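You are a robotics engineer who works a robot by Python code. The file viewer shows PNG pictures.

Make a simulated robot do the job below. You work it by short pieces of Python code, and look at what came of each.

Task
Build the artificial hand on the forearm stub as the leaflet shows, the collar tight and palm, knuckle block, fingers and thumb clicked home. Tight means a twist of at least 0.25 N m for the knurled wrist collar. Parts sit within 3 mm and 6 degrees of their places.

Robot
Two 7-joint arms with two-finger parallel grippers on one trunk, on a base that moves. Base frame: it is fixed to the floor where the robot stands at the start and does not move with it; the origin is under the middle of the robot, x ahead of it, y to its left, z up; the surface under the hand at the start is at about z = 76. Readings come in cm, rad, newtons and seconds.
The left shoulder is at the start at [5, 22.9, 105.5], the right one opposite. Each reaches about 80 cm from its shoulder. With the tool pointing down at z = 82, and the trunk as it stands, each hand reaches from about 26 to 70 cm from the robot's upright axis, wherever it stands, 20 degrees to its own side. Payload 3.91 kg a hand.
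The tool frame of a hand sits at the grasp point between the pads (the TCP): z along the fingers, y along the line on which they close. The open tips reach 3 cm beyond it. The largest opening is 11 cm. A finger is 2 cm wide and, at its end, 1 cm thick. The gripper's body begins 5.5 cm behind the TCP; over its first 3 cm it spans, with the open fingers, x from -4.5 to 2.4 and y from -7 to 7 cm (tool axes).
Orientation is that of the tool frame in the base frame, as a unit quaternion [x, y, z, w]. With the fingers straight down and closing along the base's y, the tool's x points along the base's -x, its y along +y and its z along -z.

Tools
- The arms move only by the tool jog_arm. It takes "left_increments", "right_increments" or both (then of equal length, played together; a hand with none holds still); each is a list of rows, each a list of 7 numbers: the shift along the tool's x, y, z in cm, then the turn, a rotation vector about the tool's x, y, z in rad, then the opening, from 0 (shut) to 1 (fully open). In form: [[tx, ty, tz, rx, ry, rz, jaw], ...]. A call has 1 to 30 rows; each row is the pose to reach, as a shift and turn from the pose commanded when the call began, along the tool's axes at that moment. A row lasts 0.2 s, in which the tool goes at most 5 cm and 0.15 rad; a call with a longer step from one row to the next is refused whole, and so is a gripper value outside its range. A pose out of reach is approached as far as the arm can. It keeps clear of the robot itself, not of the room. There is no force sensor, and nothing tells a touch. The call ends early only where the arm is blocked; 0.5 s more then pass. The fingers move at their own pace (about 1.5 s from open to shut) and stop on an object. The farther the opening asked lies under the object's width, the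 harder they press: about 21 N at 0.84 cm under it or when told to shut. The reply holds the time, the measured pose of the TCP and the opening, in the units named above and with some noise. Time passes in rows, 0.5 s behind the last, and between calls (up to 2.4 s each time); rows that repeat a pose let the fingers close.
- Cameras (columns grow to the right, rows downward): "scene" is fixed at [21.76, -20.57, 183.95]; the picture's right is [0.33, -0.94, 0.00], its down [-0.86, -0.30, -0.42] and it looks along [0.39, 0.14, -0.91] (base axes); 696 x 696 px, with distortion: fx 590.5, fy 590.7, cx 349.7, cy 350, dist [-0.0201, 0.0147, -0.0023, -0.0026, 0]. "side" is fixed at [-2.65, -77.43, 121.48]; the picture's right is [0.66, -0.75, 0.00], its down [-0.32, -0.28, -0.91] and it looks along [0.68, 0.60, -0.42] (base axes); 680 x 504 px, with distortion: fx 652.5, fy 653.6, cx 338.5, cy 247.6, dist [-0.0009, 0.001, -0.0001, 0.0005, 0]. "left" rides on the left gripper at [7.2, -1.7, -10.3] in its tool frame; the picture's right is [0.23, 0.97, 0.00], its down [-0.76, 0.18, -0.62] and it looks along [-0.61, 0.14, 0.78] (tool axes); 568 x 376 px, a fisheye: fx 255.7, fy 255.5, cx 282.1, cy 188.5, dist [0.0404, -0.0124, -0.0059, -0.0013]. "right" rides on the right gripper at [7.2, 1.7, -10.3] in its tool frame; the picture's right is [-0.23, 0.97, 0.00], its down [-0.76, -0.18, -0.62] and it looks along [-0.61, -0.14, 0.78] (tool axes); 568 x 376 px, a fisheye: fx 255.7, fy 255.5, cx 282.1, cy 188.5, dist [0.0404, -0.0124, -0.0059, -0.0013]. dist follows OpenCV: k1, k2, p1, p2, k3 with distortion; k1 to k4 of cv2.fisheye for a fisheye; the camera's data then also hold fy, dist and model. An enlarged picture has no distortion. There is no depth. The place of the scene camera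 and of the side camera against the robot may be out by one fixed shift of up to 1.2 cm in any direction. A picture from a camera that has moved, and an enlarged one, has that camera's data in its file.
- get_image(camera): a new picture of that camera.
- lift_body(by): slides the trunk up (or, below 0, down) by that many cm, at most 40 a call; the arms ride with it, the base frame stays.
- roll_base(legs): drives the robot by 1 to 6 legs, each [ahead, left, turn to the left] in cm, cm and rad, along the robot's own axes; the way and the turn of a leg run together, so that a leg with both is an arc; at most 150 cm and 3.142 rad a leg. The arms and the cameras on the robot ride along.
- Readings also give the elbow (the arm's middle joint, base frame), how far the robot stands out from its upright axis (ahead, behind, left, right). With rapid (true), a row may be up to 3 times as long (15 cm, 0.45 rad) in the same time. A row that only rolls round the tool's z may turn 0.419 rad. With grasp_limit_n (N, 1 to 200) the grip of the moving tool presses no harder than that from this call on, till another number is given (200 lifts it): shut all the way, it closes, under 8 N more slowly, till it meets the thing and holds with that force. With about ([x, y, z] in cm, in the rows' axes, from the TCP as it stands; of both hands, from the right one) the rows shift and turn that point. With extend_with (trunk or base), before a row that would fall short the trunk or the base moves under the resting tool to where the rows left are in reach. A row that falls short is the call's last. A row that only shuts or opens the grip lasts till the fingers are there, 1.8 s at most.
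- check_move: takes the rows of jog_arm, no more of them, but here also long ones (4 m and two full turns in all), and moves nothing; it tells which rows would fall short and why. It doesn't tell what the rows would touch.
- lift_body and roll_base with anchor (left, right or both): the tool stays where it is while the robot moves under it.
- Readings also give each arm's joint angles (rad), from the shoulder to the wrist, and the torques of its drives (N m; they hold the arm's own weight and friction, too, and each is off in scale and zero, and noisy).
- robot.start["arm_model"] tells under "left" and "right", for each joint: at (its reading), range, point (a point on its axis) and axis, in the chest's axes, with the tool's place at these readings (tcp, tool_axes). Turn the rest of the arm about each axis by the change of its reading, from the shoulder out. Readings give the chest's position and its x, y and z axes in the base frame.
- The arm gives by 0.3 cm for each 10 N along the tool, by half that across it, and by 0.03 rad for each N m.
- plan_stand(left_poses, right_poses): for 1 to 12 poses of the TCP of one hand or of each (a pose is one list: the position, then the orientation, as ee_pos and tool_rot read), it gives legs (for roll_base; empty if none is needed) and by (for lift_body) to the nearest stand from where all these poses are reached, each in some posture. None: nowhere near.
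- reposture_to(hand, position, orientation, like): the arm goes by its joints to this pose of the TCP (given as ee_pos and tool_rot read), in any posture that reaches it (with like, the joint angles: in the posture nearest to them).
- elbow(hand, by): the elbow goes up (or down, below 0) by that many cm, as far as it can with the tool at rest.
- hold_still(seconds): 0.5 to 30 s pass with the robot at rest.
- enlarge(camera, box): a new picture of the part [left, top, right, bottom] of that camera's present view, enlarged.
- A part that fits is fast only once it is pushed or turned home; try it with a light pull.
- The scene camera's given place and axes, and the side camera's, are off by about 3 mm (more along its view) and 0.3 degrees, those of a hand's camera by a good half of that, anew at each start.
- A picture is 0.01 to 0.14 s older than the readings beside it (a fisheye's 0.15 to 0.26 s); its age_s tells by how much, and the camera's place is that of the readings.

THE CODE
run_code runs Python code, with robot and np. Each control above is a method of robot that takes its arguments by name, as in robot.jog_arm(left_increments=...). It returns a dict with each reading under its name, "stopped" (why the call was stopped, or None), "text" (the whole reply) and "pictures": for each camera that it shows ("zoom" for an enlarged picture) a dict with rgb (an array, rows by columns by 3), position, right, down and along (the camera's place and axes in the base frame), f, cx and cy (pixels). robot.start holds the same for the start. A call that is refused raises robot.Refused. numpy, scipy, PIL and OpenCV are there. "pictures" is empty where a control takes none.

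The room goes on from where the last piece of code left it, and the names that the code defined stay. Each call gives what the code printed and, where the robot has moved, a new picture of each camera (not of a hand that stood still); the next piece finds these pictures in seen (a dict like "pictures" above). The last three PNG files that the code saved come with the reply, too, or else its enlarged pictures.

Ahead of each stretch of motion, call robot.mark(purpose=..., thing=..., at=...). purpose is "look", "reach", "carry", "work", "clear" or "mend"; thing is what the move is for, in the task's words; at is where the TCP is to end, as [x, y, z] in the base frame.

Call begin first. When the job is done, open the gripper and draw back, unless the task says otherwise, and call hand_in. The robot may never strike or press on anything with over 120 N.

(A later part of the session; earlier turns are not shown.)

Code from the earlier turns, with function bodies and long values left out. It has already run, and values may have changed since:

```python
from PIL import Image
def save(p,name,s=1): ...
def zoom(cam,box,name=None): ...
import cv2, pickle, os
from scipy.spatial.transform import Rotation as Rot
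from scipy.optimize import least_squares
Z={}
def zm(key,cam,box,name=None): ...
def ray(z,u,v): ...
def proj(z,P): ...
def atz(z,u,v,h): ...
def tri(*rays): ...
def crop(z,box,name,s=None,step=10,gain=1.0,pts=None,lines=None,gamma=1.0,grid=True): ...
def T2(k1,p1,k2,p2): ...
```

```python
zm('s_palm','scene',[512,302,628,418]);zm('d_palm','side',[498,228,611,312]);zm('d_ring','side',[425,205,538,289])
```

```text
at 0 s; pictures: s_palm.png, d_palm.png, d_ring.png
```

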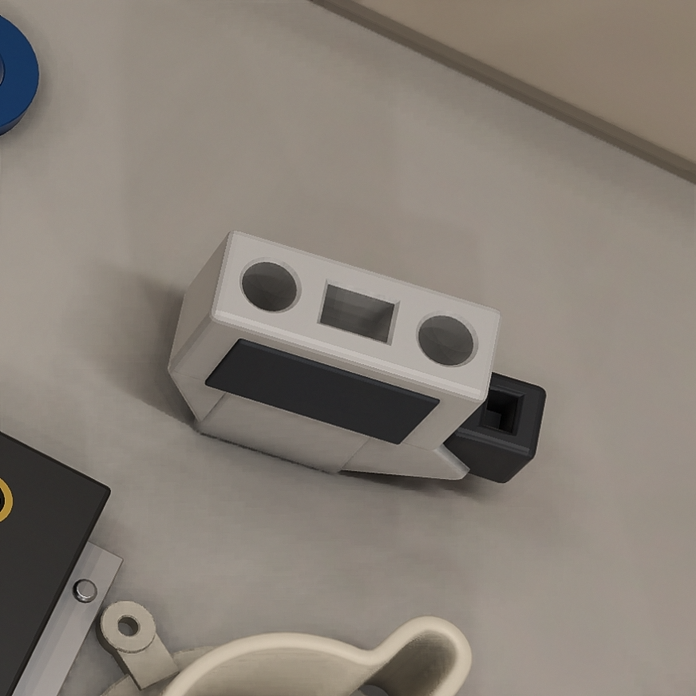

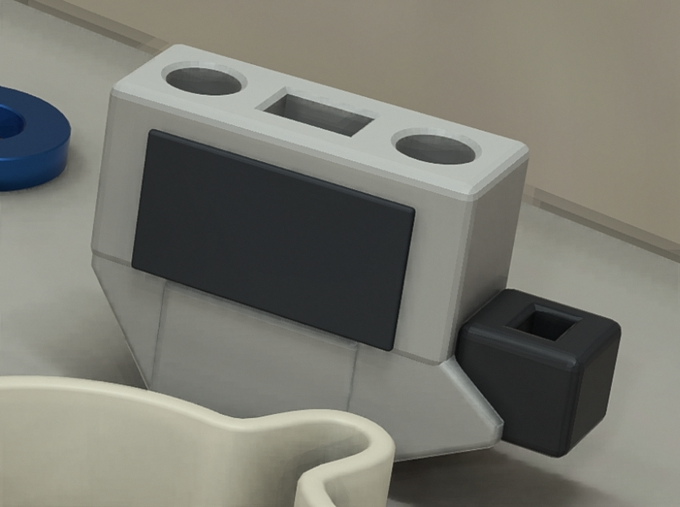

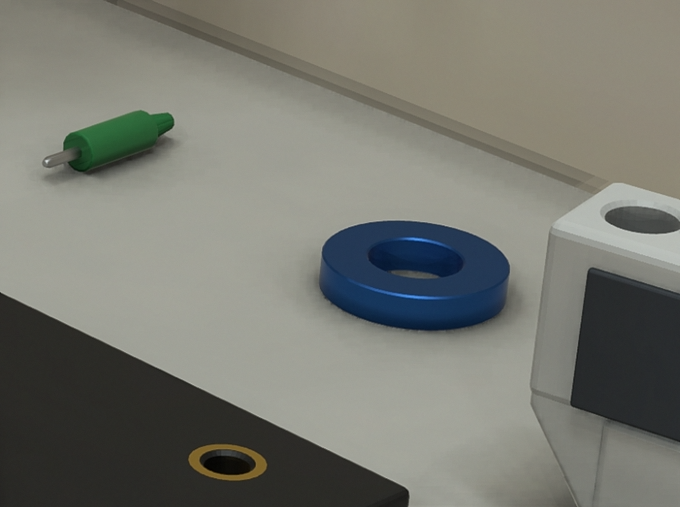

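```python
zm('s_col','scene',[500,480,616,596]);zm('d_col','side',[400,385,513,469]);zm('d_scr','side',[295,320,408,404])
```

```text
at 0 s; pictures: s_col.png, d_col.png, d_scr.png
```

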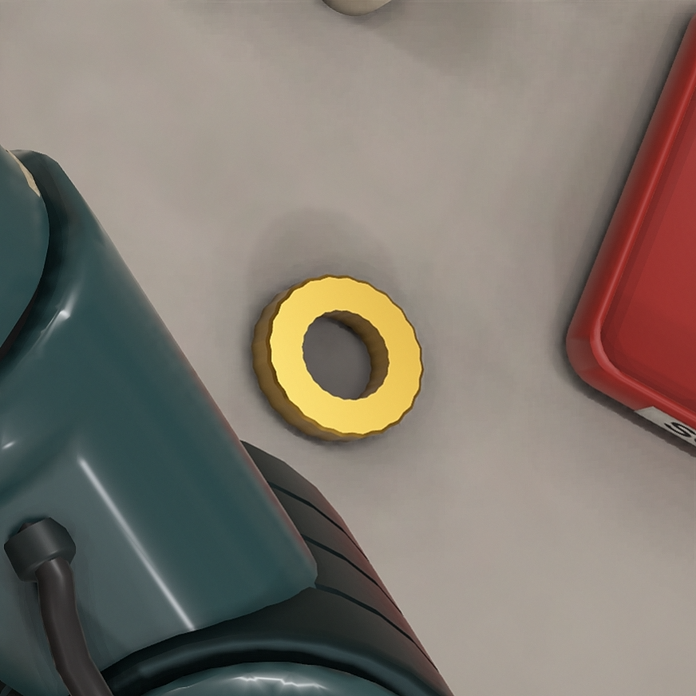

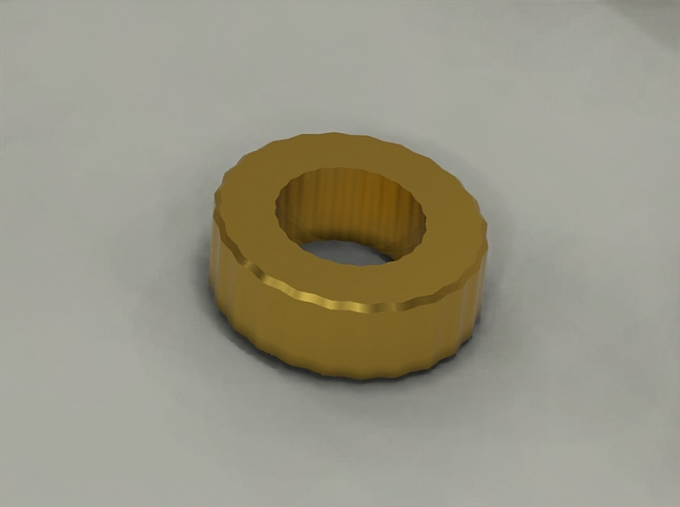

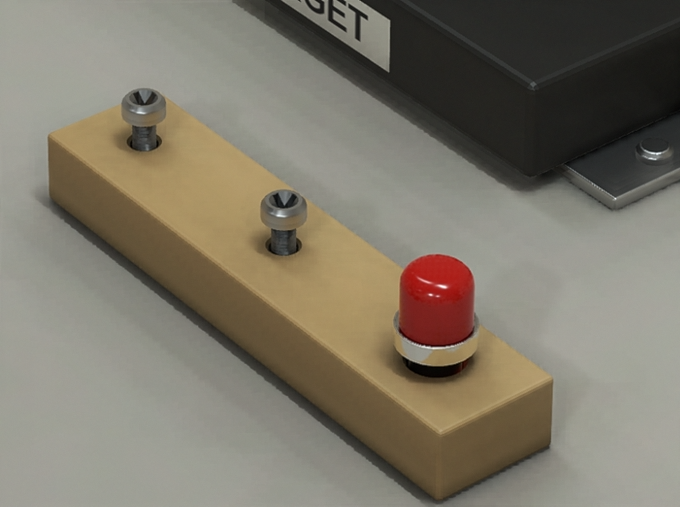

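```python
OBS={
 'tA':[('s_stub',415.5,232.5),('d_stub',367.5,90.5)],
 'tB':[('s_stub',455,253),('d_stub',391.5,101.5)],
 'tC':[('s_stub',437,276.5),('d_stub',362.5,107.5)],
 'tD':[('s_stub',397.5,256),('d_stub',338.5,97)],
 'fs1':[('s_stub',351,422.5),('d_stub',264,364.5)],
 'fs2':[('s_stub',489,496),('d_stub',349.5,415)],
 'fs3':[('s_stub',582,371),('d_stub',507.5,376)],
 'k1':[('s_stub',120,292),('d_stub',120,229)],'k2':[('s_stub',152,242),('d_stub',175,214)],
 'k3':[('s_stub',183,193),('d_stub',229,200)],'k4':[('s_stub',213,145),('d_stub',281,187)],
 'pin2':[('s_r2',374,341),('d_r2',291,153.5),('l_r1',226,278),('r_r1',261.5,279)],
 'pin1':[('s_r1',112,147),('d_r1',114,164)],
 'sdtip':[('s_r2',398.5,138),('l_r1',346.5,439.5),('r_r1',264,398),('d_r2',484,196)],
 'plugb':[('s_stub',173,524.5),('d_r1',649,325),('l_r2',114,453),('r_r1',501,476)],
 'plugt':[('s_stub',22,547),('d_r1',500,315),('l_r2',248,424.5)],
 'g1':[('s_p',136,547.5),('d_p',77.5,239),('r_p',324,164),('l_p',373,277.5)],
 'g2':[('s_p',538.5,498.5),('d_p',473,289),('r_p',102.5,336.5),('l_p',241.5,314)],
 'g3':[('s_p',594.5,273),('d_p',607,199),('r_p',178,472.5),('l_p',300,395.5)],
 'gp':[('s_p',335,182.5),('d_p',387,92),('r_p',362,453.5),('l_p',400,418.5)],
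 'col':[('s_col',346,355),('d_col',351,215),('r_c',107.5,348.5)],
 'sc1':[('d_scr',143.5,97),('r_c',503,285),('l_p',188,104.5)],
 'sc2':[('d_scr',283.5,199),('r_c',402.5,288.5),('l_p',88,68)],
 'ph1':[('s_palm',270,285.5),('d_palm',204.5,77.5),('l_p',202,487)],
 'ph2':[('s_palm',447.5,340),('d_palm',435.5,145.5),('l_p',124,478)],
 'ring':[('s_ring',338,316),('d_ring',415.5,257.5)],
 'rk1':[('s_r2',564,540),('d_r2',357,377),('r_r1',62,215),('l_r1',12,71)],
}
def cam_corr(z,par):
    # returns corrected copy of a picture's camera; par: dict cam->(dpos,drot) in camera axes
    dp,dr=par[z['cam']]
    R=np.c_[z['right'],z['down'],z['along']]
    U,_,Vt=np.linalg.svd(R);R=U@Vt
    R2=R@Rot.from_rotvec(dr).as_matrix()
    c=dict(z);c['position']=np.array(z['position'])+R@dp
    if z['cam'] in('scene','side'): c['position']=c['position']+par['shift']
    c['right'],c['down'],c['along']=R2.T
    return c
CAMS=['scene','side','left','right']
def bundle(OBS,verbose=True,extra=None):
    names=list(OBS)
    P0=np.array([tri(*[ray(Z[k],u,v) for k,u,v in OBS[n]])[0] for n in names])
    def unpack(x):
        par={c:(x[6*i:6*i+3],x[6*i+3:6*i+6]) for i,c in enumerate(CAMS)};par['shift']=x[24:27]
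        return par,dict(zip(names,x[27:].reshape(-1,3)))
    def res(x):
        par,P=unpack(x);C={};r=[]
        for n in names:
            for k,u,v in OBS[n]:
                if k not in C:C[k]=cam_corr(Z[k],par)
                r+=list((proj(C[k],P[n])-[u,v])/1.2)
        for c in CAMS:
            sp,sr=(0.25,0.004) if c in('scene','side') else (0.13,0.0025)
            r+=list(par[c][0]/sp)+list(par[c][1]/sr)
        r+=list(par['shift']/0.6)
        if extra: r+=list(extra(P))
        return np.array(r)
    s=least_squares(res,np.r_[np.zeros(27),P0.ravel()],loss='soft_l1',f_scale=2)
    par,P=unpack(s.x)
    if verbose:
        print(par)
        for n in names: print(n,P[n],[ (k,np.round(proj(cam_corr(Z[k],par),P[n])-[u,v],1).tolist()) for k,u,v in OBS[n]])
    return par,P
def ex(P):
    r=[]
    for grp in (['fs1','fs2','fs3'],['g1','g2','g3'],['k1','k2','k3','k4'],['ph1','ph2'],['pin1','pin2'],['tA','tB','tC','tD']):
        m=np.mean([P[g][2] for g in grp]); r+=[(P[g][2]-m)/0.02 for g in grp]
    return r
PAR,PT=bundle(OBS,extra=ex)
```

```text
{'scene': (array([-0.003, -0.015, -0.216]), array([-0.001,  0.003, -0.004])), 'side': (array([-0.035,  0.079,  0.118]), array([ 0.001, -0.002, -0.001])), 'left': (array([-0.072,  0.081,  0.036]), array([-0.001,  0.   , -0.   ])), 'right': (array([ 0.013, -0.104, -0.028]), array([0.002, 0.   , 0.002])), 'shift': array([-0.204,  0.325,  0.413])}
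tA [74.663 19.843 85.807] [('s_stub', [0.1, -0.1]), ('d_stub', [-0.1, 0.2])]
tB [74.368 18.312 85.808] [('s_stub', [0.1, -0.1]), ('d_stub', [-0.1, 0.2])]
tC [73.345 18.507 85.807] [('s_stub', [0.1, -0.1]), ('d_stub', [-0.1, 0.1])]
tD [73.631 20.033 85.804] [('s_stub', [0.1, 0.1]), ('d_stub', [-0.1, -0.4])]
fs1 [71.693 22.573 76.614] [('s_stub', [0.1, -0.2]), ('d_stub', [-0.1, 0.3])]
fs2 [70.605 16.888 76.611] [('s_stub', [0.1, 0.0]), ('d_stub', [-0.1, -0.1])]
fs3 [76.299 15.764 76.612] [('s_stub', [0.2, -0.1]), ('d_stub', [-0.2, -0.1])]
k1 [72.599 31.19  79.19 ] [('s_stub', [0.8, -0.4]), ('d_stub', [-0.9, -0.1])]
k2 [74.813 31.031 79.194] [('s_stub', [0.4, -0.4]), ('d_stub', [-0.5, 0.4])]
k3 [77.016 30.875 79.194] [('s_stub', [0.4, -0.5]), ('d_stub', [-0.5, 0.4])]
k4 [79.192 30.729 79.192] [('s_stub', [0.4, -0.2]), ('d_stub', [-0.5, -0.0])]
pin2 [50.273 10.427 81.3  ] [('s_r2', [-0.7, 0.5]), ('d_r2', [1.8, -0.2]), ('l_r1', [0.3, -0.1]), ('r_r1', [0.0, -1.0])]
pin1 [56.222 41.163 81.294] [('s_r1', [-1.4, 1.6]), ('d_r1', [2.2, -0.9])]
sdtip [58.513 13.956 76.424] [('s_r2', [0.6, -0.3]), ('l_r1', [0.4, -0.4]), ('r_r1', [-0.0, -0.9]), ('d_r2', [0.2, -0.4])]
plugb [66.043 26.753 76.45 ] [('s_stub', [0.9, -0.4]), ('d_r1', [-1.6, 0.5]), ('l_r2', [0.1, 0.1]), ('r_r1', [-0.1, 1.2])]
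plugt [63.496 31.28  76.432] [('s_stub', [0.4, 0.3]), ('d_r1', [0.5, -0.5]), ('l_r2', [0.8, -0.5])]
g1 [ 56.547 -24.891  78.503] [('s_p', [0.8, -0.2]), ('d_p', [-0.1, -0.5]), ('r_p', [0.2, -0.8]), ('l_p', [0.4, -0.4])]
g2 [ 62.277 -36.374  78.506] [('s_p', [0.4, -0.2]), ('d_p', [0.3, -0.3]), ('r_p', [0.4, -0.7]), ('l_p', [0.4, -1.1])]
g3 [ 70.28  -36.324  78.502] [('s_p', [0.1, 0.1]), ('d_p', [0.1, -0.5]), ('r_p', [0.1, 0.2]), ('l_p', [0.2, -1.2])]
gp [ 69.975 -27.512  79.753] [('s_p', [-0.2, 0.1]), ('d_p', [0.2, -0.0]), ('r_p', [-0.1, 0.1]), ('l_p', [0.1, 0.0])]
col [ 45.307 -51.147  77.513] [('s_col', [0.6, -0.1]), ('d_col', [-0.4, 0.1]), ('r_c', [0.2, 0.3])]
sc1 [ 46.399 -30.662  78.54 ] [('d_scr', [-0.2, -0.0]), ('r_c', [-0.8, -0.2]), ('l_p', [0.2, 0.8])]
sc2 [ 45.51  -35.188  78.548] [('d_scr', [-0.2, 0.1]), ('r_c', [-0.4, 0.1]), ('l_p', [0.0, 0.7])]
ph1 [ 77.789 -42.396  84.091] [('s_palm', [0.0, -0.2]), ('d_palm', [-0.1, 0.2]), ('l_p', [-0.4, 0.6])]
ph2 [ 77.78  -47.997  84.093] [('s_palm', [-1.2, -0.5]), ('d_palm', [0.6, 0.1]), ('l_p', [-0.9, -1.2])]
ring [ 86.644 -32.356  76.865] [('s_ring', [-0.4, 0.2]), ('d_ring', [0.3, -0.1])]
rk1 [47.014  3.43  77.988] [('s_r2', [-9.2, 1.3]), ('d_r2', [0.1, 1.4]), ('r_r1', [0.4, 1.7]), ('l_r1', [-1.8, 1.4])]
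at 0 s; pictures: none, as the robot has not moved
```

```python
def C(k): return cam_corr(Z[k],PAR)
def circ(c,r,z=None,n=48):
    t=np.linspace(0,2*np.pi,n+1)
    return np.c_[c[0]+r*np.cos(t),c[1]+r*np.sin(t),np.full(n+1,c[2] if z is None else z)]
def over(k,curves,box,name,**kw):
    c=C(k); crop(Z[k],box,name,lines=[np.atleast_2d(proj(c,L)) for L in curves],**kw)
def multi(names,out,cols=None):
    ims=[Image.open(n) for n in names];W=sum(i.width for i in ims);H=max(i.height for i in ims)
    o=Image.new('RGB',(W,H));x=0
    for i in ims:o.paste(i,(x,0));x+=i.width
    o.save(out)
    for n in names: os.remove(n)
ST=np.mean([PT[k] for k in('tA','tB','tC','tD')],0);print('stub top',ST)
e1=(PT['tA']-PT['tB']+PT['tD']-PT['tC'])/2;e2=(PT['tA']-PT['tD']+PT['tB']-PT['tC'])/2
print(e1,np.linalg.norm(e1),np.degrees(np.arctan2(e1[1],e1[0])),e2,np.linalg.norm(e2),np.degrees(np.arctan2(e2[1],e2[0])))
for a,b in(('fs1','fs2'),('fs3','fs2'),('pin1','pin2'),('ph1','ph2'),('k4','k1')):
    d=PT[a]-PT[b];print(a,b,np.linalg.norm(d),np.degrees(np.arctan2(d[1],d[0])))
print('flange centre',(PT['fs1']+PT['fs3'])/2)
cur=[circ(ST,1.2,83.3),circ(ST,1.2,81.0),circ(ST,2.5,81.0),circ(ST,1.2,81.9),circ(ST,4.9,76.4)]
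over('d_stub',cur,[220,70,560,460],'a.png',s=2,grid=False,gamma=.8)
over('s_stub',cur,[310,210,630,550],'b.png',s=2,grid=False,gamma=.8)
multi(['a.png','b.png'],'m1.png')
R=PT['ring'];cur=[circ(R,2.4),circ(R,1.25),circ(R,2.4,76.0)]
over('d_ring',cur,[300,200,530,350],'a.png',s=3,grid=False,gamma=.8)
over('s_ring',cur,[240,230,430,410],'b.png',s=3,grid=False,gamma=.8)
multi(['a.png','b.png'],'m2.png')
R=PT['col'];cur=[circ(R,2.3),circ(R,1.25),circ(R,2.3,76.0)]
over('d_col',cur,[190,110,510,400],'a.png',s=2,grid=False)
over('s_col',cur,[240,260,440,460],'b.png',s=3,grid=False)
multi(['a.png','b.png'],'m3.png')
```

```text
stub top [74.002 19.174 85.806]
[ 0.29   1.528 -0.002] 1.5554138571742597 79.2503883197117 [ 1.027 -0.193  0.002] 1.0453030921980497 -10.617707259887597
fs1 fs2 5.7880899488219315 79.160307249648
fs3 fs2 5.804337539057691 -11.165919756541623
pin1 pin2 31.305895226364743 79.04574482620032
ph1 ph2 5.601726490057698 89.90686150650201
k4 k1 6.6093183096694625 -4.003219699613607
flange centre [73.996 19.169 76.613]
at 0 s; pictures: m1.png, m2.png, m3.png
```

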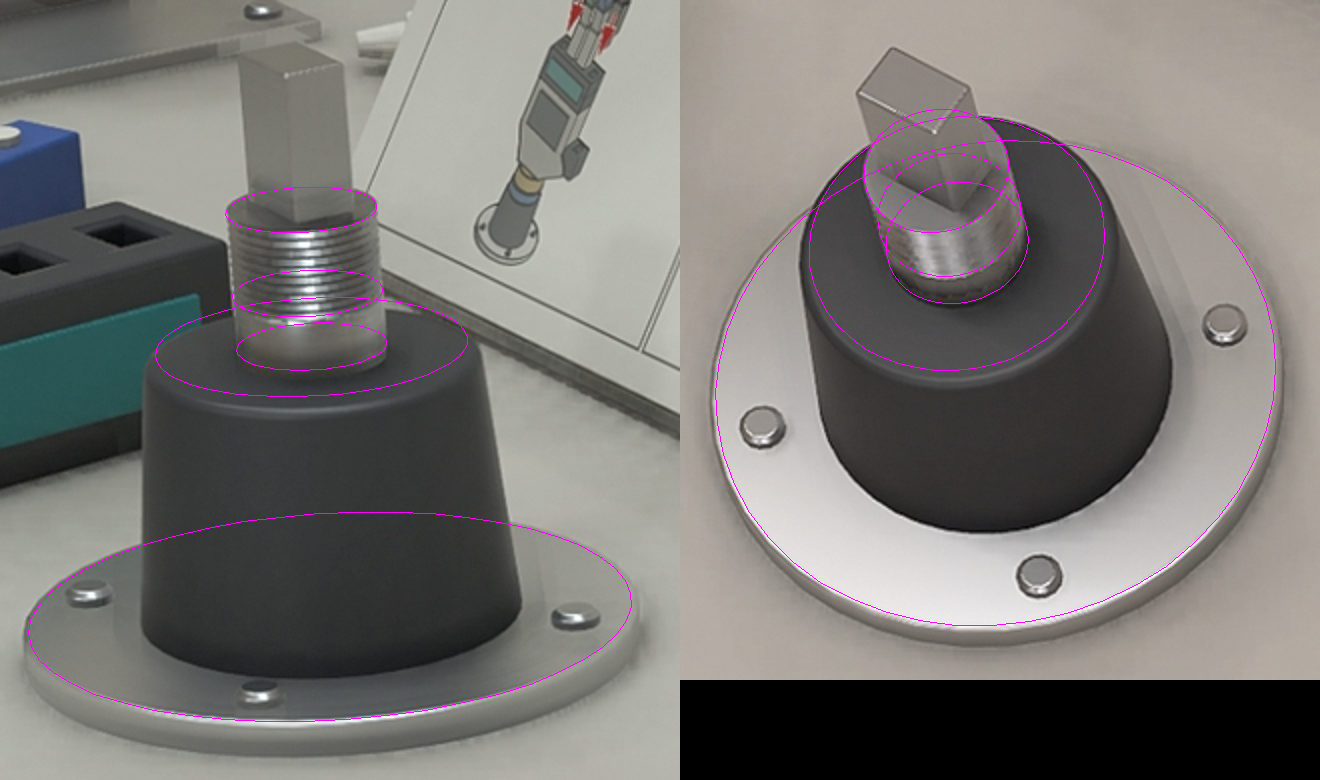

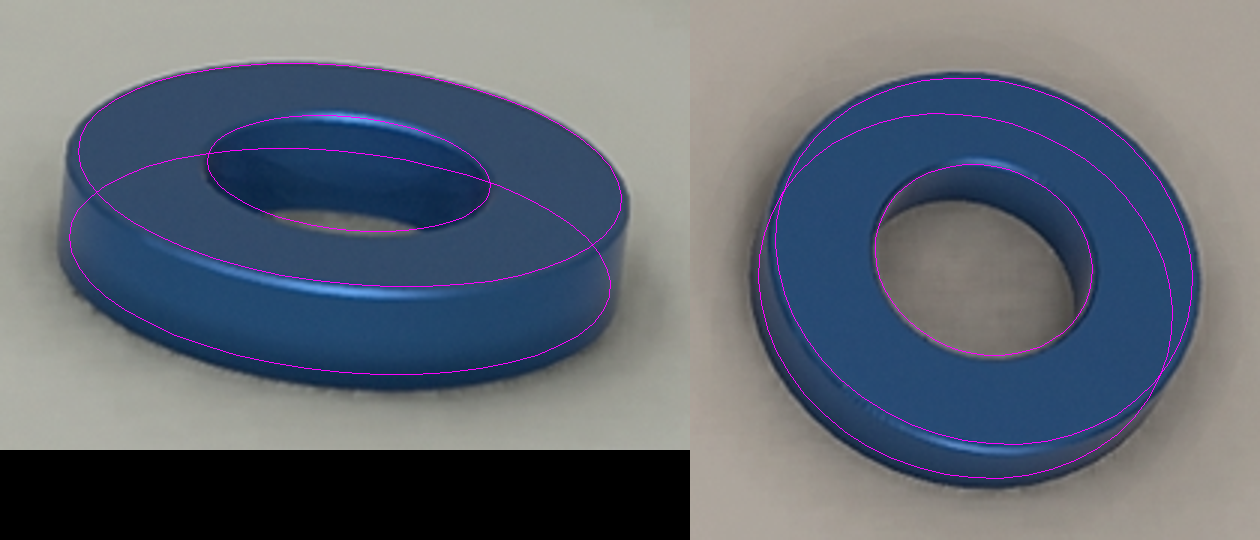

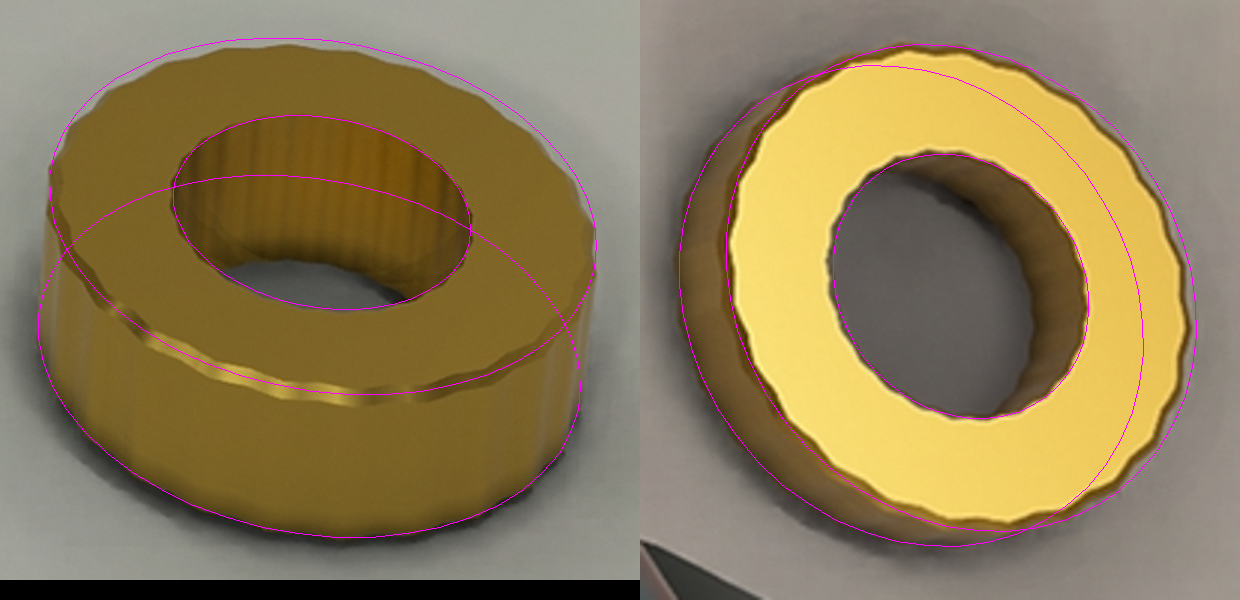

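```python
crop('d_r2',[250,35,450,355],'a.png',s=3,step=20,gamma=.8)
crop('s_r2',[430,360,580,500],'b.png',s=5,gamma=.8)
multi(['a.png','b.png'],'m1.png')
crop('d_r1',[50,30,300,370],'a.png',s=3,step=20,gamma=.8)
crop('d_r1',[250,190,500,507],'b.png',s=3,step=20,gamma=.8)
multi(['a.png','b.png'],'m2.png')
crop('s_r1',[80,120,440,380],'m3.png',s=4,step=20,gamma=.8)
```

```text
at 0 s; pictures: m1.png, m2.png, m3.png
```

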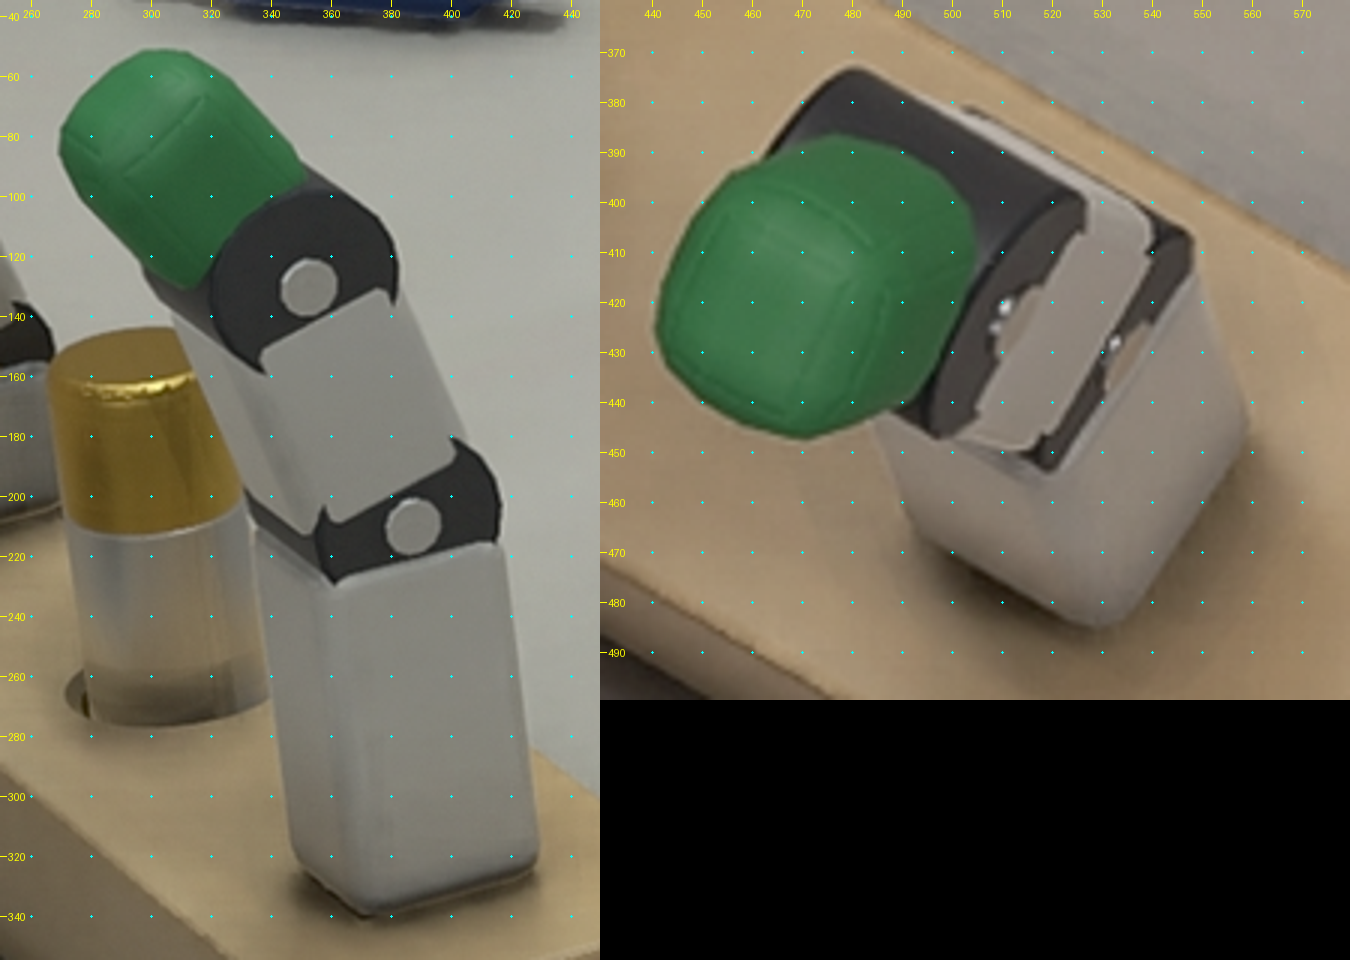

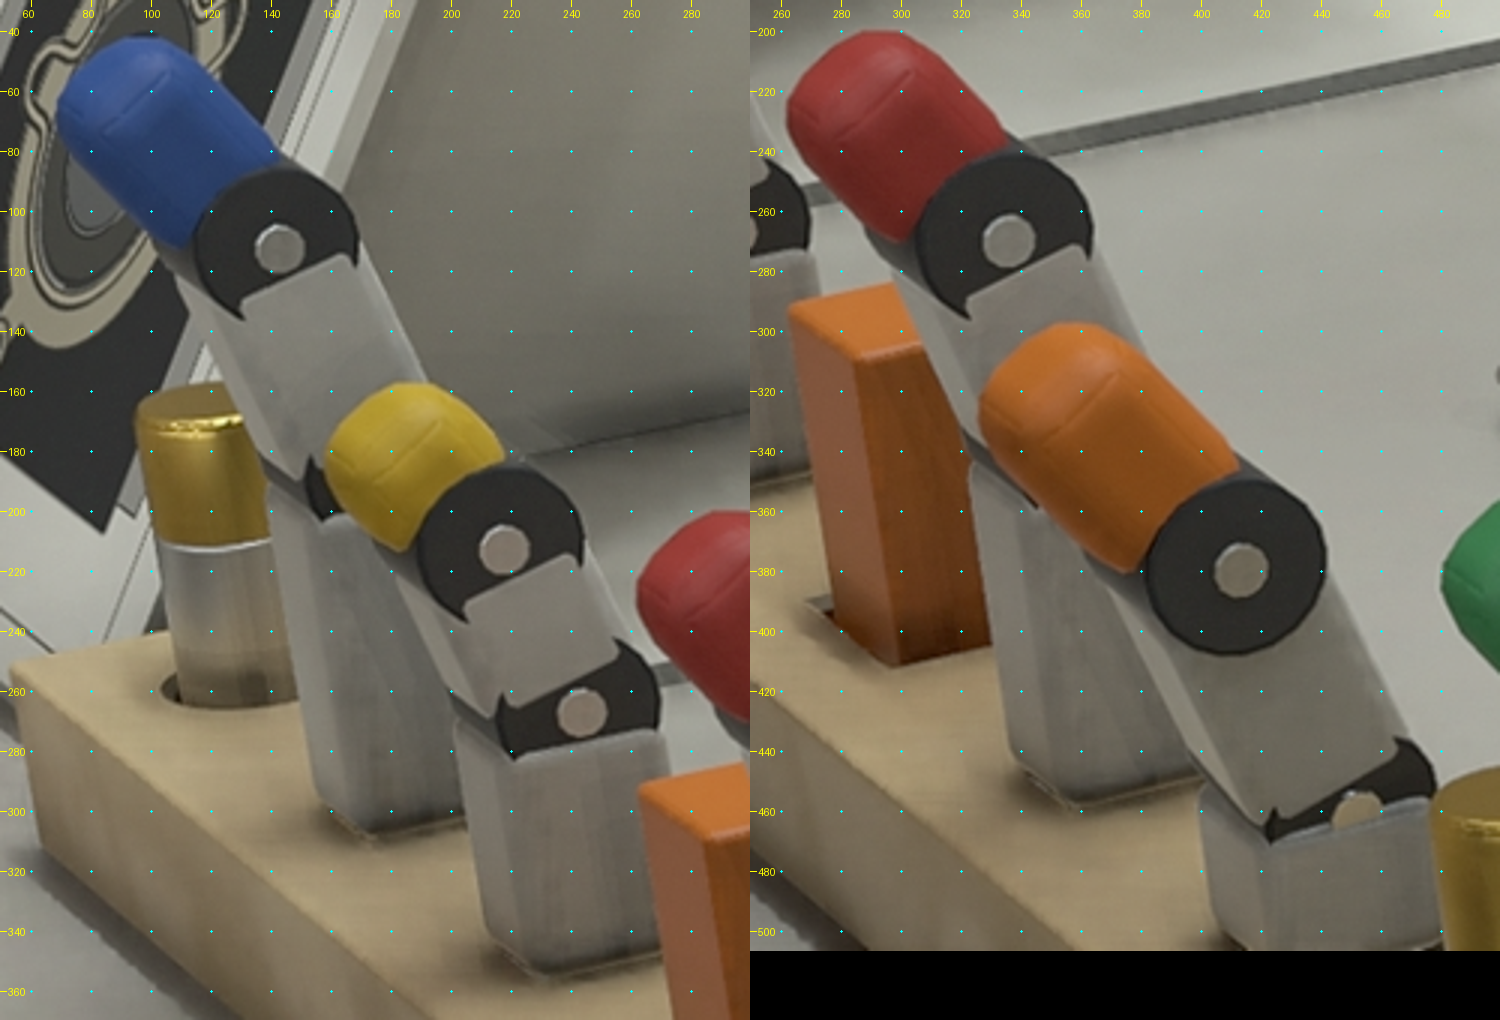

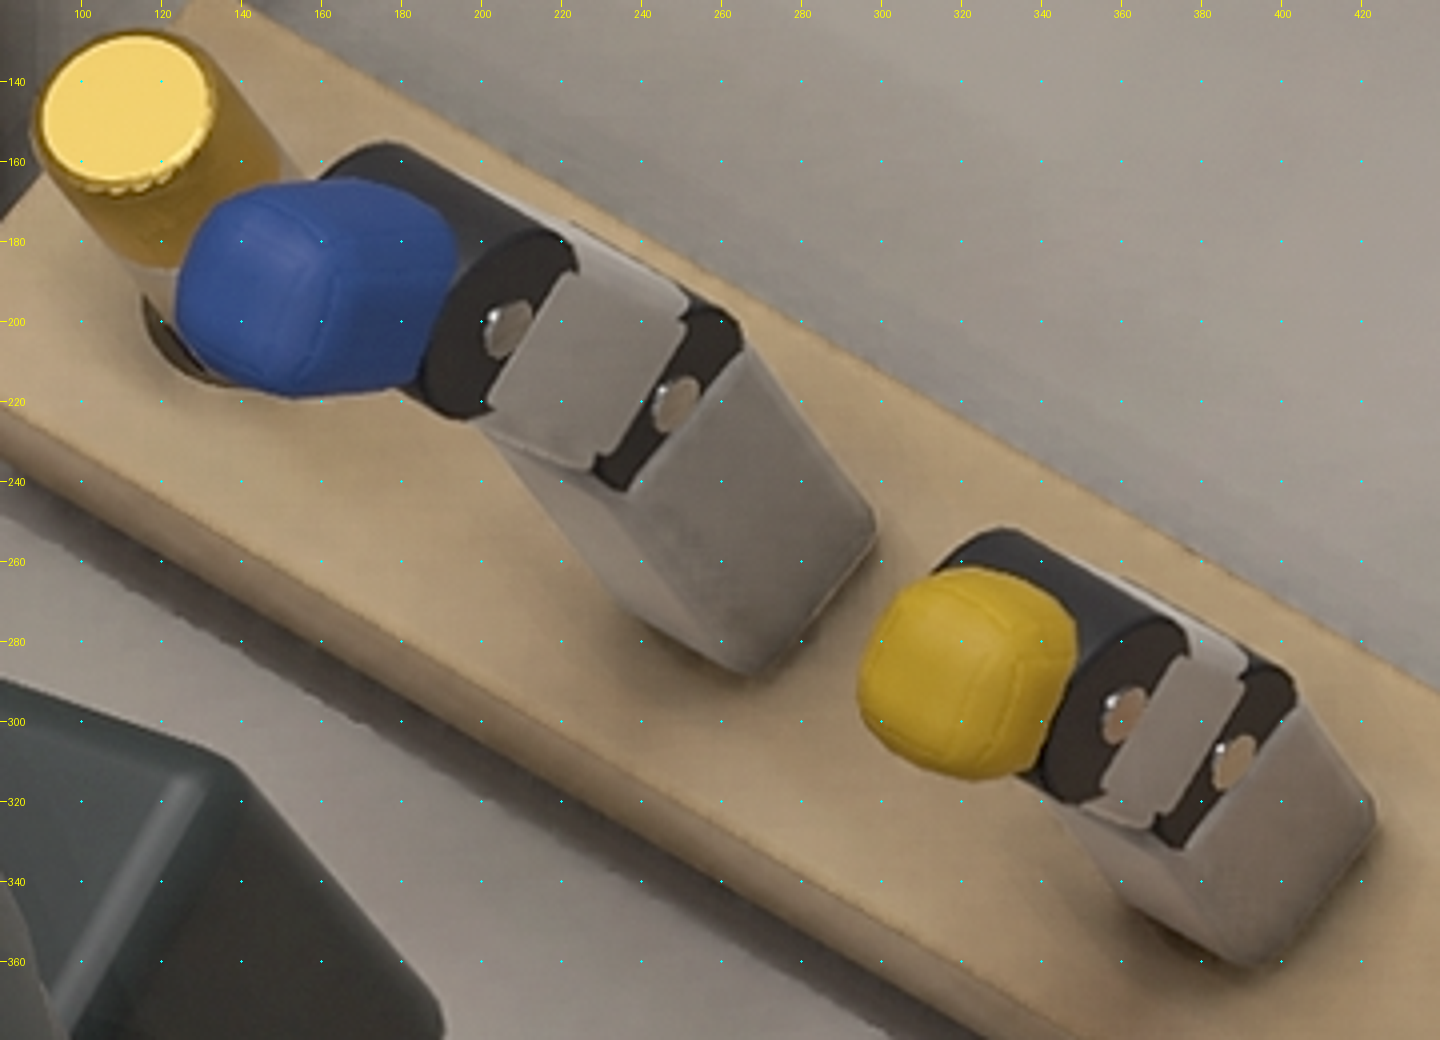

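```python
TH=np.radians(-10.95)
UX=np.array([np.cos(TH),np.sin(TH),0]);UY=np.array([-np.sin(TH),np.cos(TH),0]);UZ=np.array([0,0,1.])
RB=np.c_[UX,UY,UZ]
def B(P): return np.array(P)@RB   # bench coords (a away from robot, b left, z)
def W(p): return np.array(p)@RB.T
def T3(*o): return tri(*[ray(C(k),u,v) for k,u,v in o])
def onplane(k,u,v,n,d):
    o,dd=ray(C(k) if isinstance(k,str) else k,u,v);return o+dd*(d-o@n)/(dd@n)
print('stub',B(ST),'pin1',B(PT['pin1']),'pin2',B(PT['pin2']))
J={'blue_up':[('s_r1',207,202),('d_r1',143,112.5)],'yel_up':[('s_r1',361.5,299),('d_r1',217.8,213)],'yel_lo':[('s_r1',388.7,310.5),('d_r1',243.8,267.3)],
 'red_up':[('s_r1',616.5,442.5),('d_r1',336,270)],'thumb_up':[('s_r2',254.5,298),('d_r1',413.5,380)],'thumb_up2':[('s_r2',254.5,298),('d_r2',203,80)],
 'grn_lo':[('s_r2',535.5,431.5),('d_r2',387.3,210)],'grn_up':[('s_r2',513,424),('d_r2',352.5,130.3)]}
for n,o in J.items():
    P,e=T3(*o);print(n,B(P),e)
# green profile in its side plane
P,_=T3(*J['grn_lo']);b=B(P)[1]+0.06
for n,(u,v) in dict(bot_front=(371,340),bot_back=(429,326),top_front=(361,229),top_back=(417,215),mid_bf=(361,209),mid_bb=(402,187),mid_tf=(337,152),mid_tb=(377,131),cyl_l=(320,133),cyl_r=(382.5,125),cyl_t=(355,98),tip_a=(291,95),tip_b=(318,67),tip_c=(349,94),tip_d=(316,128)).items():
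    print(n,B(onplane('d_r2',u,v,UY,b)))
# whole pictures
zm('s_all','scene',[0,0,696,696],'a.png');zm('d_all','side',[0,0,680,504],'b.png')
```

```text
stub [69.013 32.881 85.806] pin1 [47.379 51.093 81.294] pin2 [47.377 19.787 81.3  ]
blue_up [46.738 45.084 84.637] [0.024, 0.024]
yel_up [46.931 39.834 82.741] [0.021, 0.021]
yel_lo [47.451 39.843 80.878] [0.02, 0.02]
red_up [46.783 29.4   83.918] [0.024, 0.024]
thumb_up [46.438 23.301 82.559] [0.009, 0.009]
thumb_up2 [46.444 23.307 82.544] [0.011, 0.011]
grn_lo [47.402 13.731 81.695] [0.014, 0.014]
grn_up [46.747 13.756 84.065] [0.019, 0.019]
bot_front [46.575 13.791 78.211]
bot_back [48.187 13.791 78.153]
top_front [46.68  13.791 81.337]
top_back [48.219 13.791 81.321]
mid_bf [46.746 13.791 81.879]
mid_bb [47.907 13.791 82.191]
mid_tf [46.305 13.791 83.573]
mid_tb [47.423 13.791 83.87 ]
cyl_l [45.927 13.791 84.189]
cyl_r [47.587 13.791 83.995]
cyl_t [46.952 13.791 84.891]
tip_a [45.309 13.791 85.373]
tip_b [46.094 13.791 85.938]
tip_c [46.808 13.791 85.035]
tip_d [45.84  13.791 84.347]
at 0 s; pictures: a.png, b.png
```

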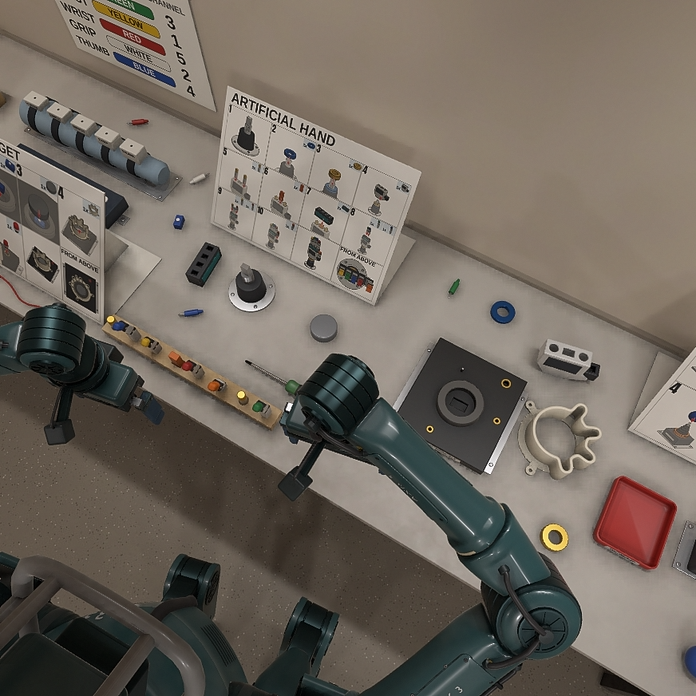

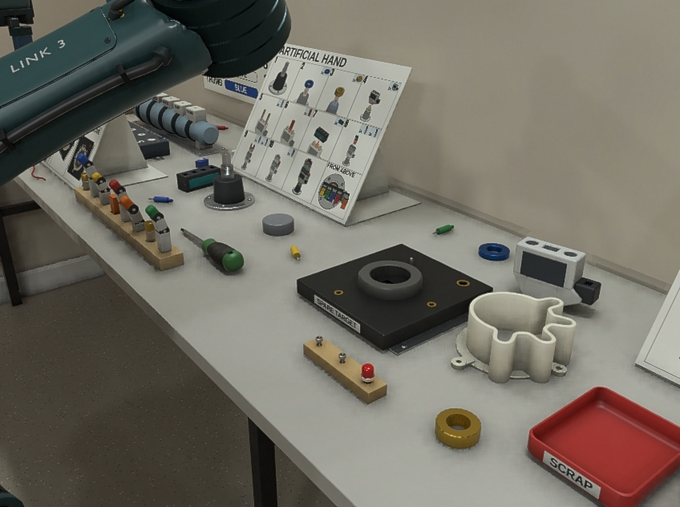

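```python
TZ=75.9
for n,(u,v) in dict(edge1=(200,427),edge2=(400,541),edge3=(600,662),back1=(450,250),back2=(640,345),leafL=(212,224),leafR=(376,306),leaf2R=(102,329),leaf2foot=(160,260),leaf3L=(629,431)).items():
    print(n,B(atz(C('s_all'),u,v,TZ)))
for n,a,b in [('leaf topR',(422,171),(411,66)),('leaf botR',(376,306),(344,225))]:
    P,e=T3(('s_all',*a),('d_all',*b));print(n,B(P),e)
print('leaf topL',B(atz(C('s_all'),228,86,100)))
for n,(u,v) in dict(wheelL=(195,565),wheelR=(318,608)).items():
    print(n,[atz(C('s_all'),u,v,h) for h in (5,15,25)])
print('leg',B(onplane('d_all',263,420,UZ,72)))
print('ring',B(PT['ring']),'palm',B(PT['ph1']),B(PT['ph2']),'col',B(PT['col']),'k',B(PT['k1']),B(PT['k4']))
zm('s_body','scene',[0,440,400,696],'a.png')
zm('s_l2','scene',[0,110,200,340],'b.png')
zm('d_l2','side',[0,90,200,240],'c.png')
```

```text
edge1 [39.131 24.682 75.9  ]
edge2 [ 40.07  -18.378  75.9  ]
edge3 [ 39.903 -55.74   75.9  ]
back1 [99.906  1.093 75.9  ]
back2 [ 98.815 -42.772  75.9  ]
leafL [78.941 50.513 75.9  ]
leafR [79.323  8.366 75.9  ]
leaf2R [45.908 54.606 75.9  ]
leaf2foot [65.375 54.688 75.9  ]
leaf3L [ 80.112 -46.862  75.9  ]
leaf topR [ 93.815   8.681 102.743] [0.123, 0.123]
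leaf botR [78.809  8.315 76.521] [0.209, 0.209]
leaf topL [ 95.827  52.672 100.   ]
wheelL [array([19.304, 24.664,  5.   ]), array([19.425, 22.162, 15.   ]), array([19.547, 19.66 , 25.   ])]
wheelR [array([ 20.429, -12.767,   5.   ]), array([ 20.488, -13.184,  15.   ]), array([ 20.546, -13.602,  25.   ])]
leg [ 41.797 -23.261  72.   ]
ring [ 91.213 -15.308  76.865] palm [ 84.426 -26.847  84.091] [ 85.481 -32.349  84.093] col [ 54.198 -41.61   77.513] k [65.352 44.412 79.19 ] [71.913 45.212 79.192]
at 0 s; pictures: a.png, b.png, c.png
```

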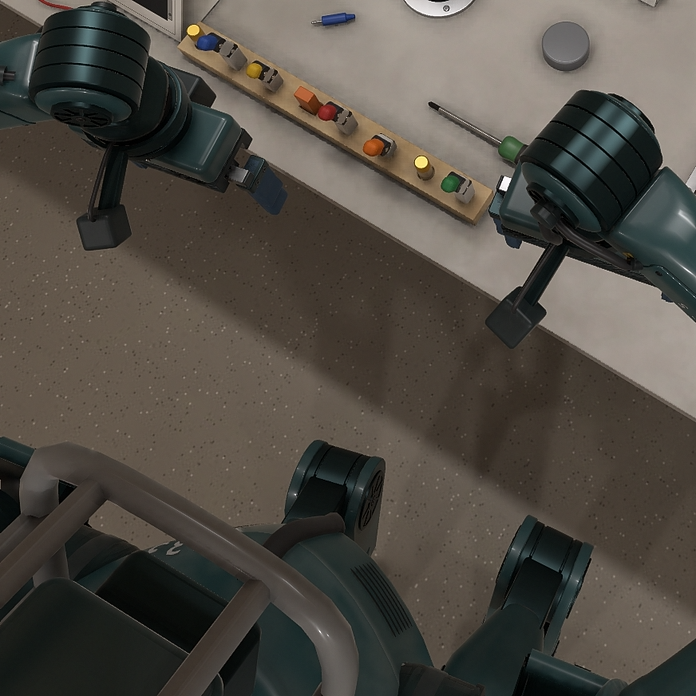

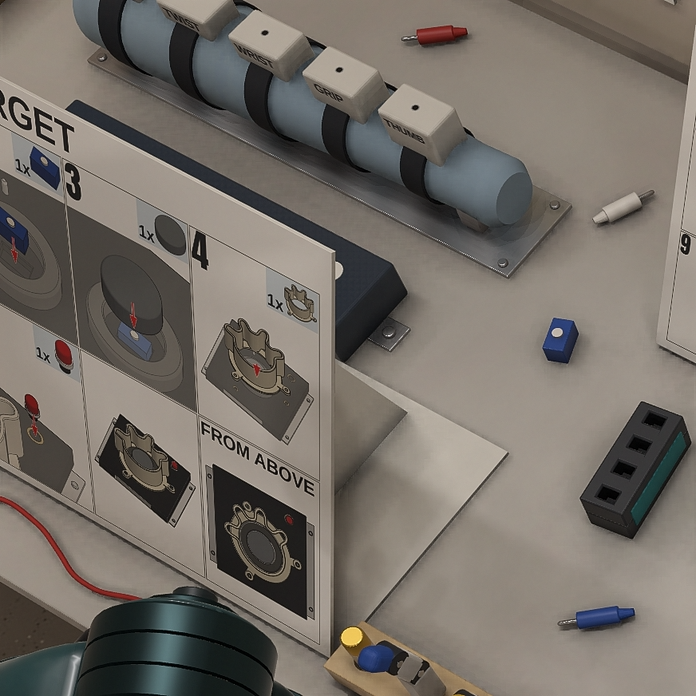

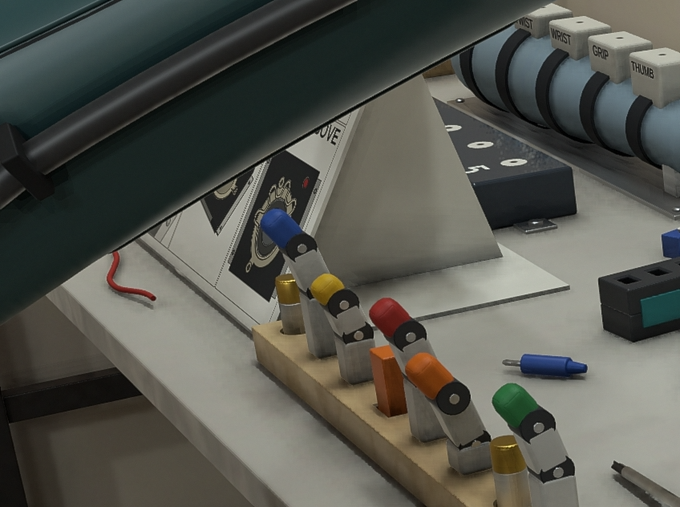

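```python
def Rdown(yaw):
    # tool down, camera (tool +x) opposite to direction yaw (world angle)
    return Rot.from_rotvec([0,0,yaw]).as_matrix()@np.diag([-1.,1,-1])
def pose(p,R): return [float(x) for x in list(p)+list(Rot.from_matrix(R).as_quat())]
ringp=[86.64,-32.36,79.2];palmp=[77.78,-45.2,84];colp=[45.3,-51.15,79.2];stubp=[74,19.17,86]
for name,kw in [('ring',dict(right_poses=[pose(ringp,Rdown(TH))])),
   ('all right',dict(right_poses=[pose(ringp,Rdown(TH)),pose(palmp,Rdown(0)),pose(colp,Rdown(-1)),pose(stubp,Rdown(TH))])),
   ('both',dict(right_poses=[pose(ringp,Rdown(TH)),pose(palmp,Rdown(0)),pose(colp,Rdown(-1)),pose(stubp,Rdown(TH))],left_poses=[pose([74,19.17,98],Rdown(TH)),pose([56.2,41.2,83],Rdown(TH))])),
   ('far',dict(right_poses=[pose(W([99,0,80]),Rdown(TH))],left_poses=[pose(W([85,40,80]),Rdown(TH))])),
   ('far2',dict(right_poses=[pose(W([85,-20,85]),Rdown(TH))],left_poses=[pose(W([85,26,85]),Rdown(TH))]))]:
    try:
        r=robot.plan_stand(**kw);print(name,r['text'])
    except Exception as e: print(name,'ERR',e)
zm('s_body2','scene',[60,560,300,696],'a.png')
zm('s_gl','scene',[0,290,180,460],'b.png')
zm('r_gl','right',[470,10,568,130],'c.png')
```

```text
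ring legs: [[15.0, -22.5, 0.0], [0.0, 0.0, 1.047]]
by: 0.0
all right legs: [[15.0, -7.5, 0.0], [0.0, 0.0, 1.047]]
by: 0.0
both legs: [[22.5, 7.5, 0.0], [0.0, 0.0, 0.262]]
by: 0.0
far legs: None
by: None
far2 legs: [[30.0, 15.0, 0.0], [0.0, 0.0, -0.262]]
by: 0.0
at 0 s; pictures: scene, side, a.png, b.png, c.png
```

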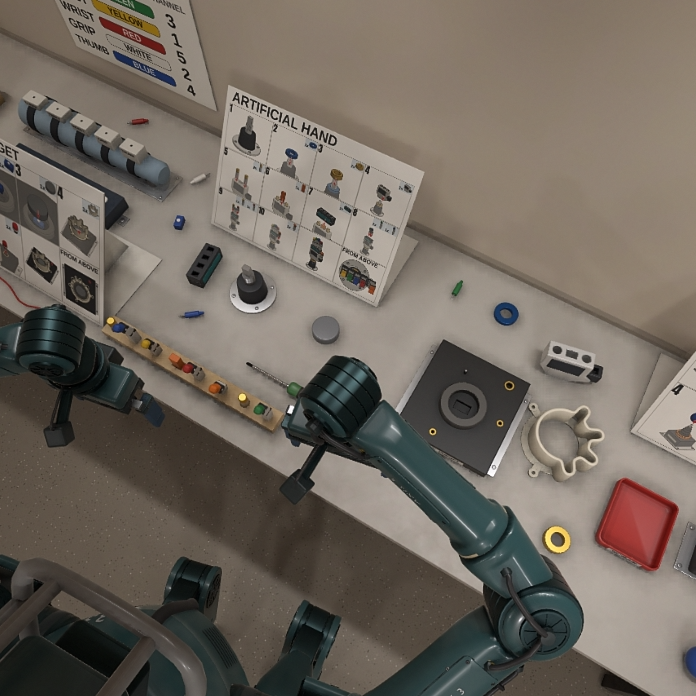

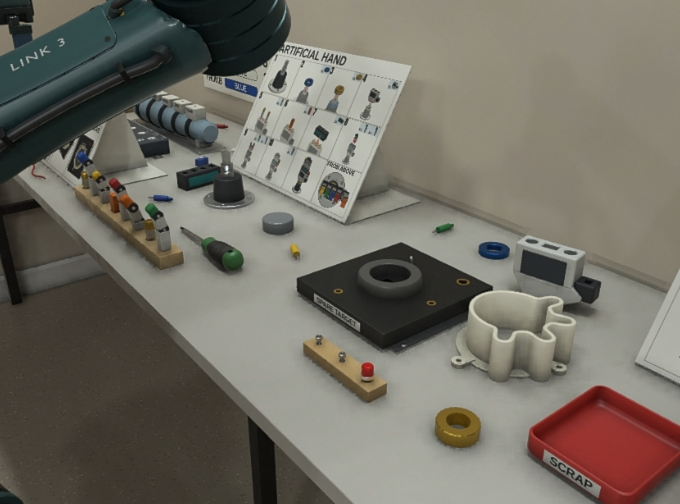

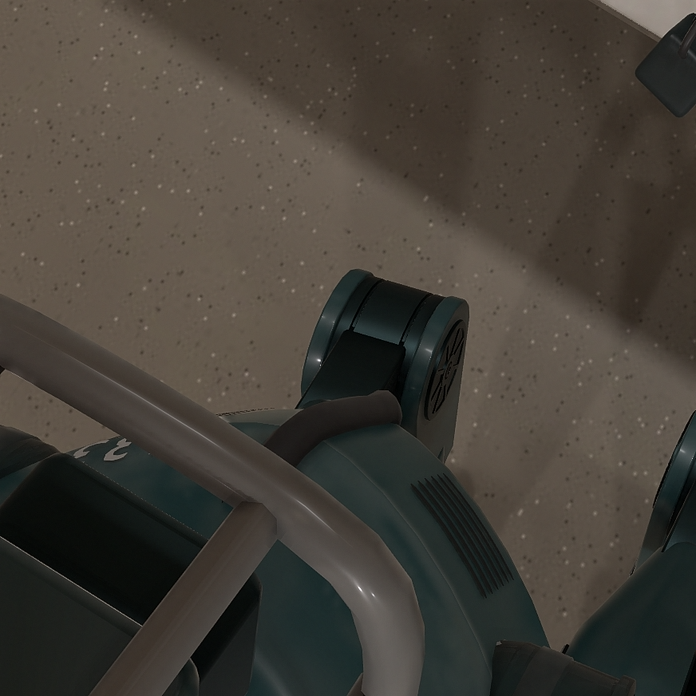

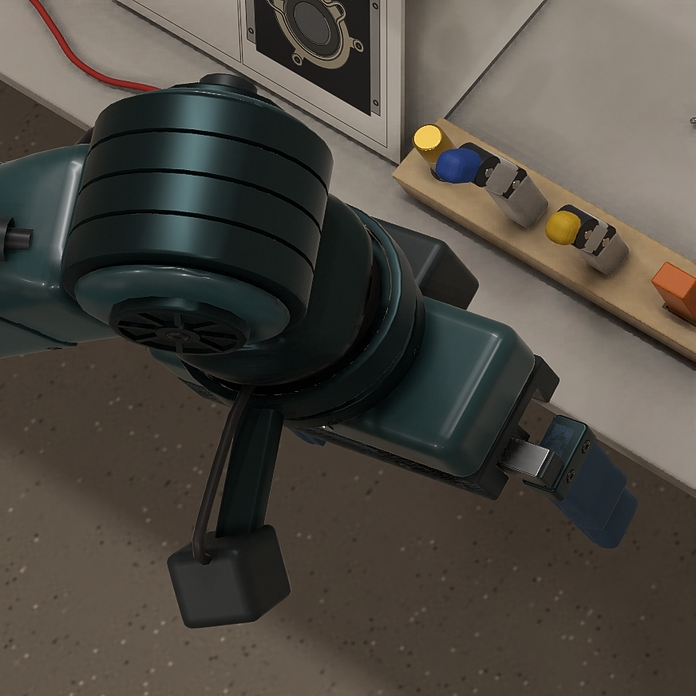

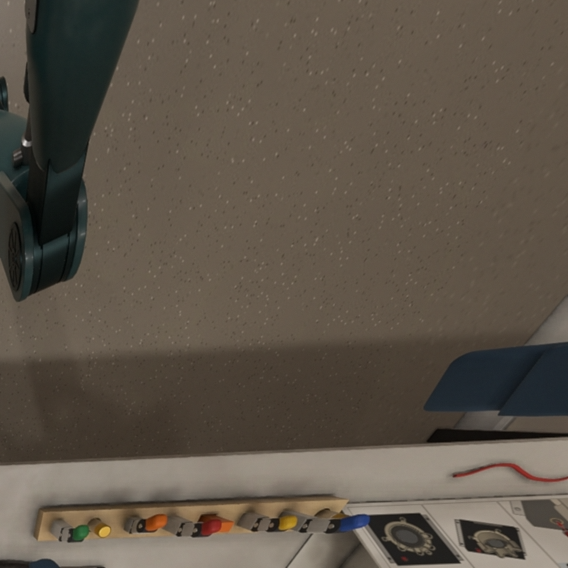

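```python
Z['s_body2']['cam']='scene'
print('knee hub',T3(('s_body2',445,368),('r_gl',14,255)))
for h in (70,80,90,100,110):
    print(h,[atz(C('s_body2'),u,v,h)[:2] for u,v in [(240,410),(400,425),(480,510),(545,640)]])
zm('r_body','right',[330,0,500,60],'a.png')
zm('r_fin','right',[500,40,568,110],'b.png')
zm('l_fin','left',[90,100,210,230],'c.png')
```

```text
knee hub (array([16.75 ,  8.955, 44.688]), [0.158, 0.158])
70 [array([11.277, 14.693]), array([13.77 ,  5.035]), array([11.107, -1.536]), array([ 6.108, -7.958])]
80 [array([12.168, 11.641]), array([14.443,  2.826]), array([12.013, -3.171]), array([ 7.45 , -9.033])]
90 [array([13.059,  8.59 ]), array([15.116,  0.618]), array([12.919, -4.806]), array([  8.792, -10.107])]
100 [array([13.95 ,  5.538]), array([15.79 , -1.591]), array([13.825, -6.441]), array([ 10.134, -11.181])]
110 [array([14.841,  2.487]), array([16.463, -3.799]), array([14.73 , -8.076]), array([ 11.476, -12.256])]
at 0 s; pictures: a.png, b.png, c.png
```

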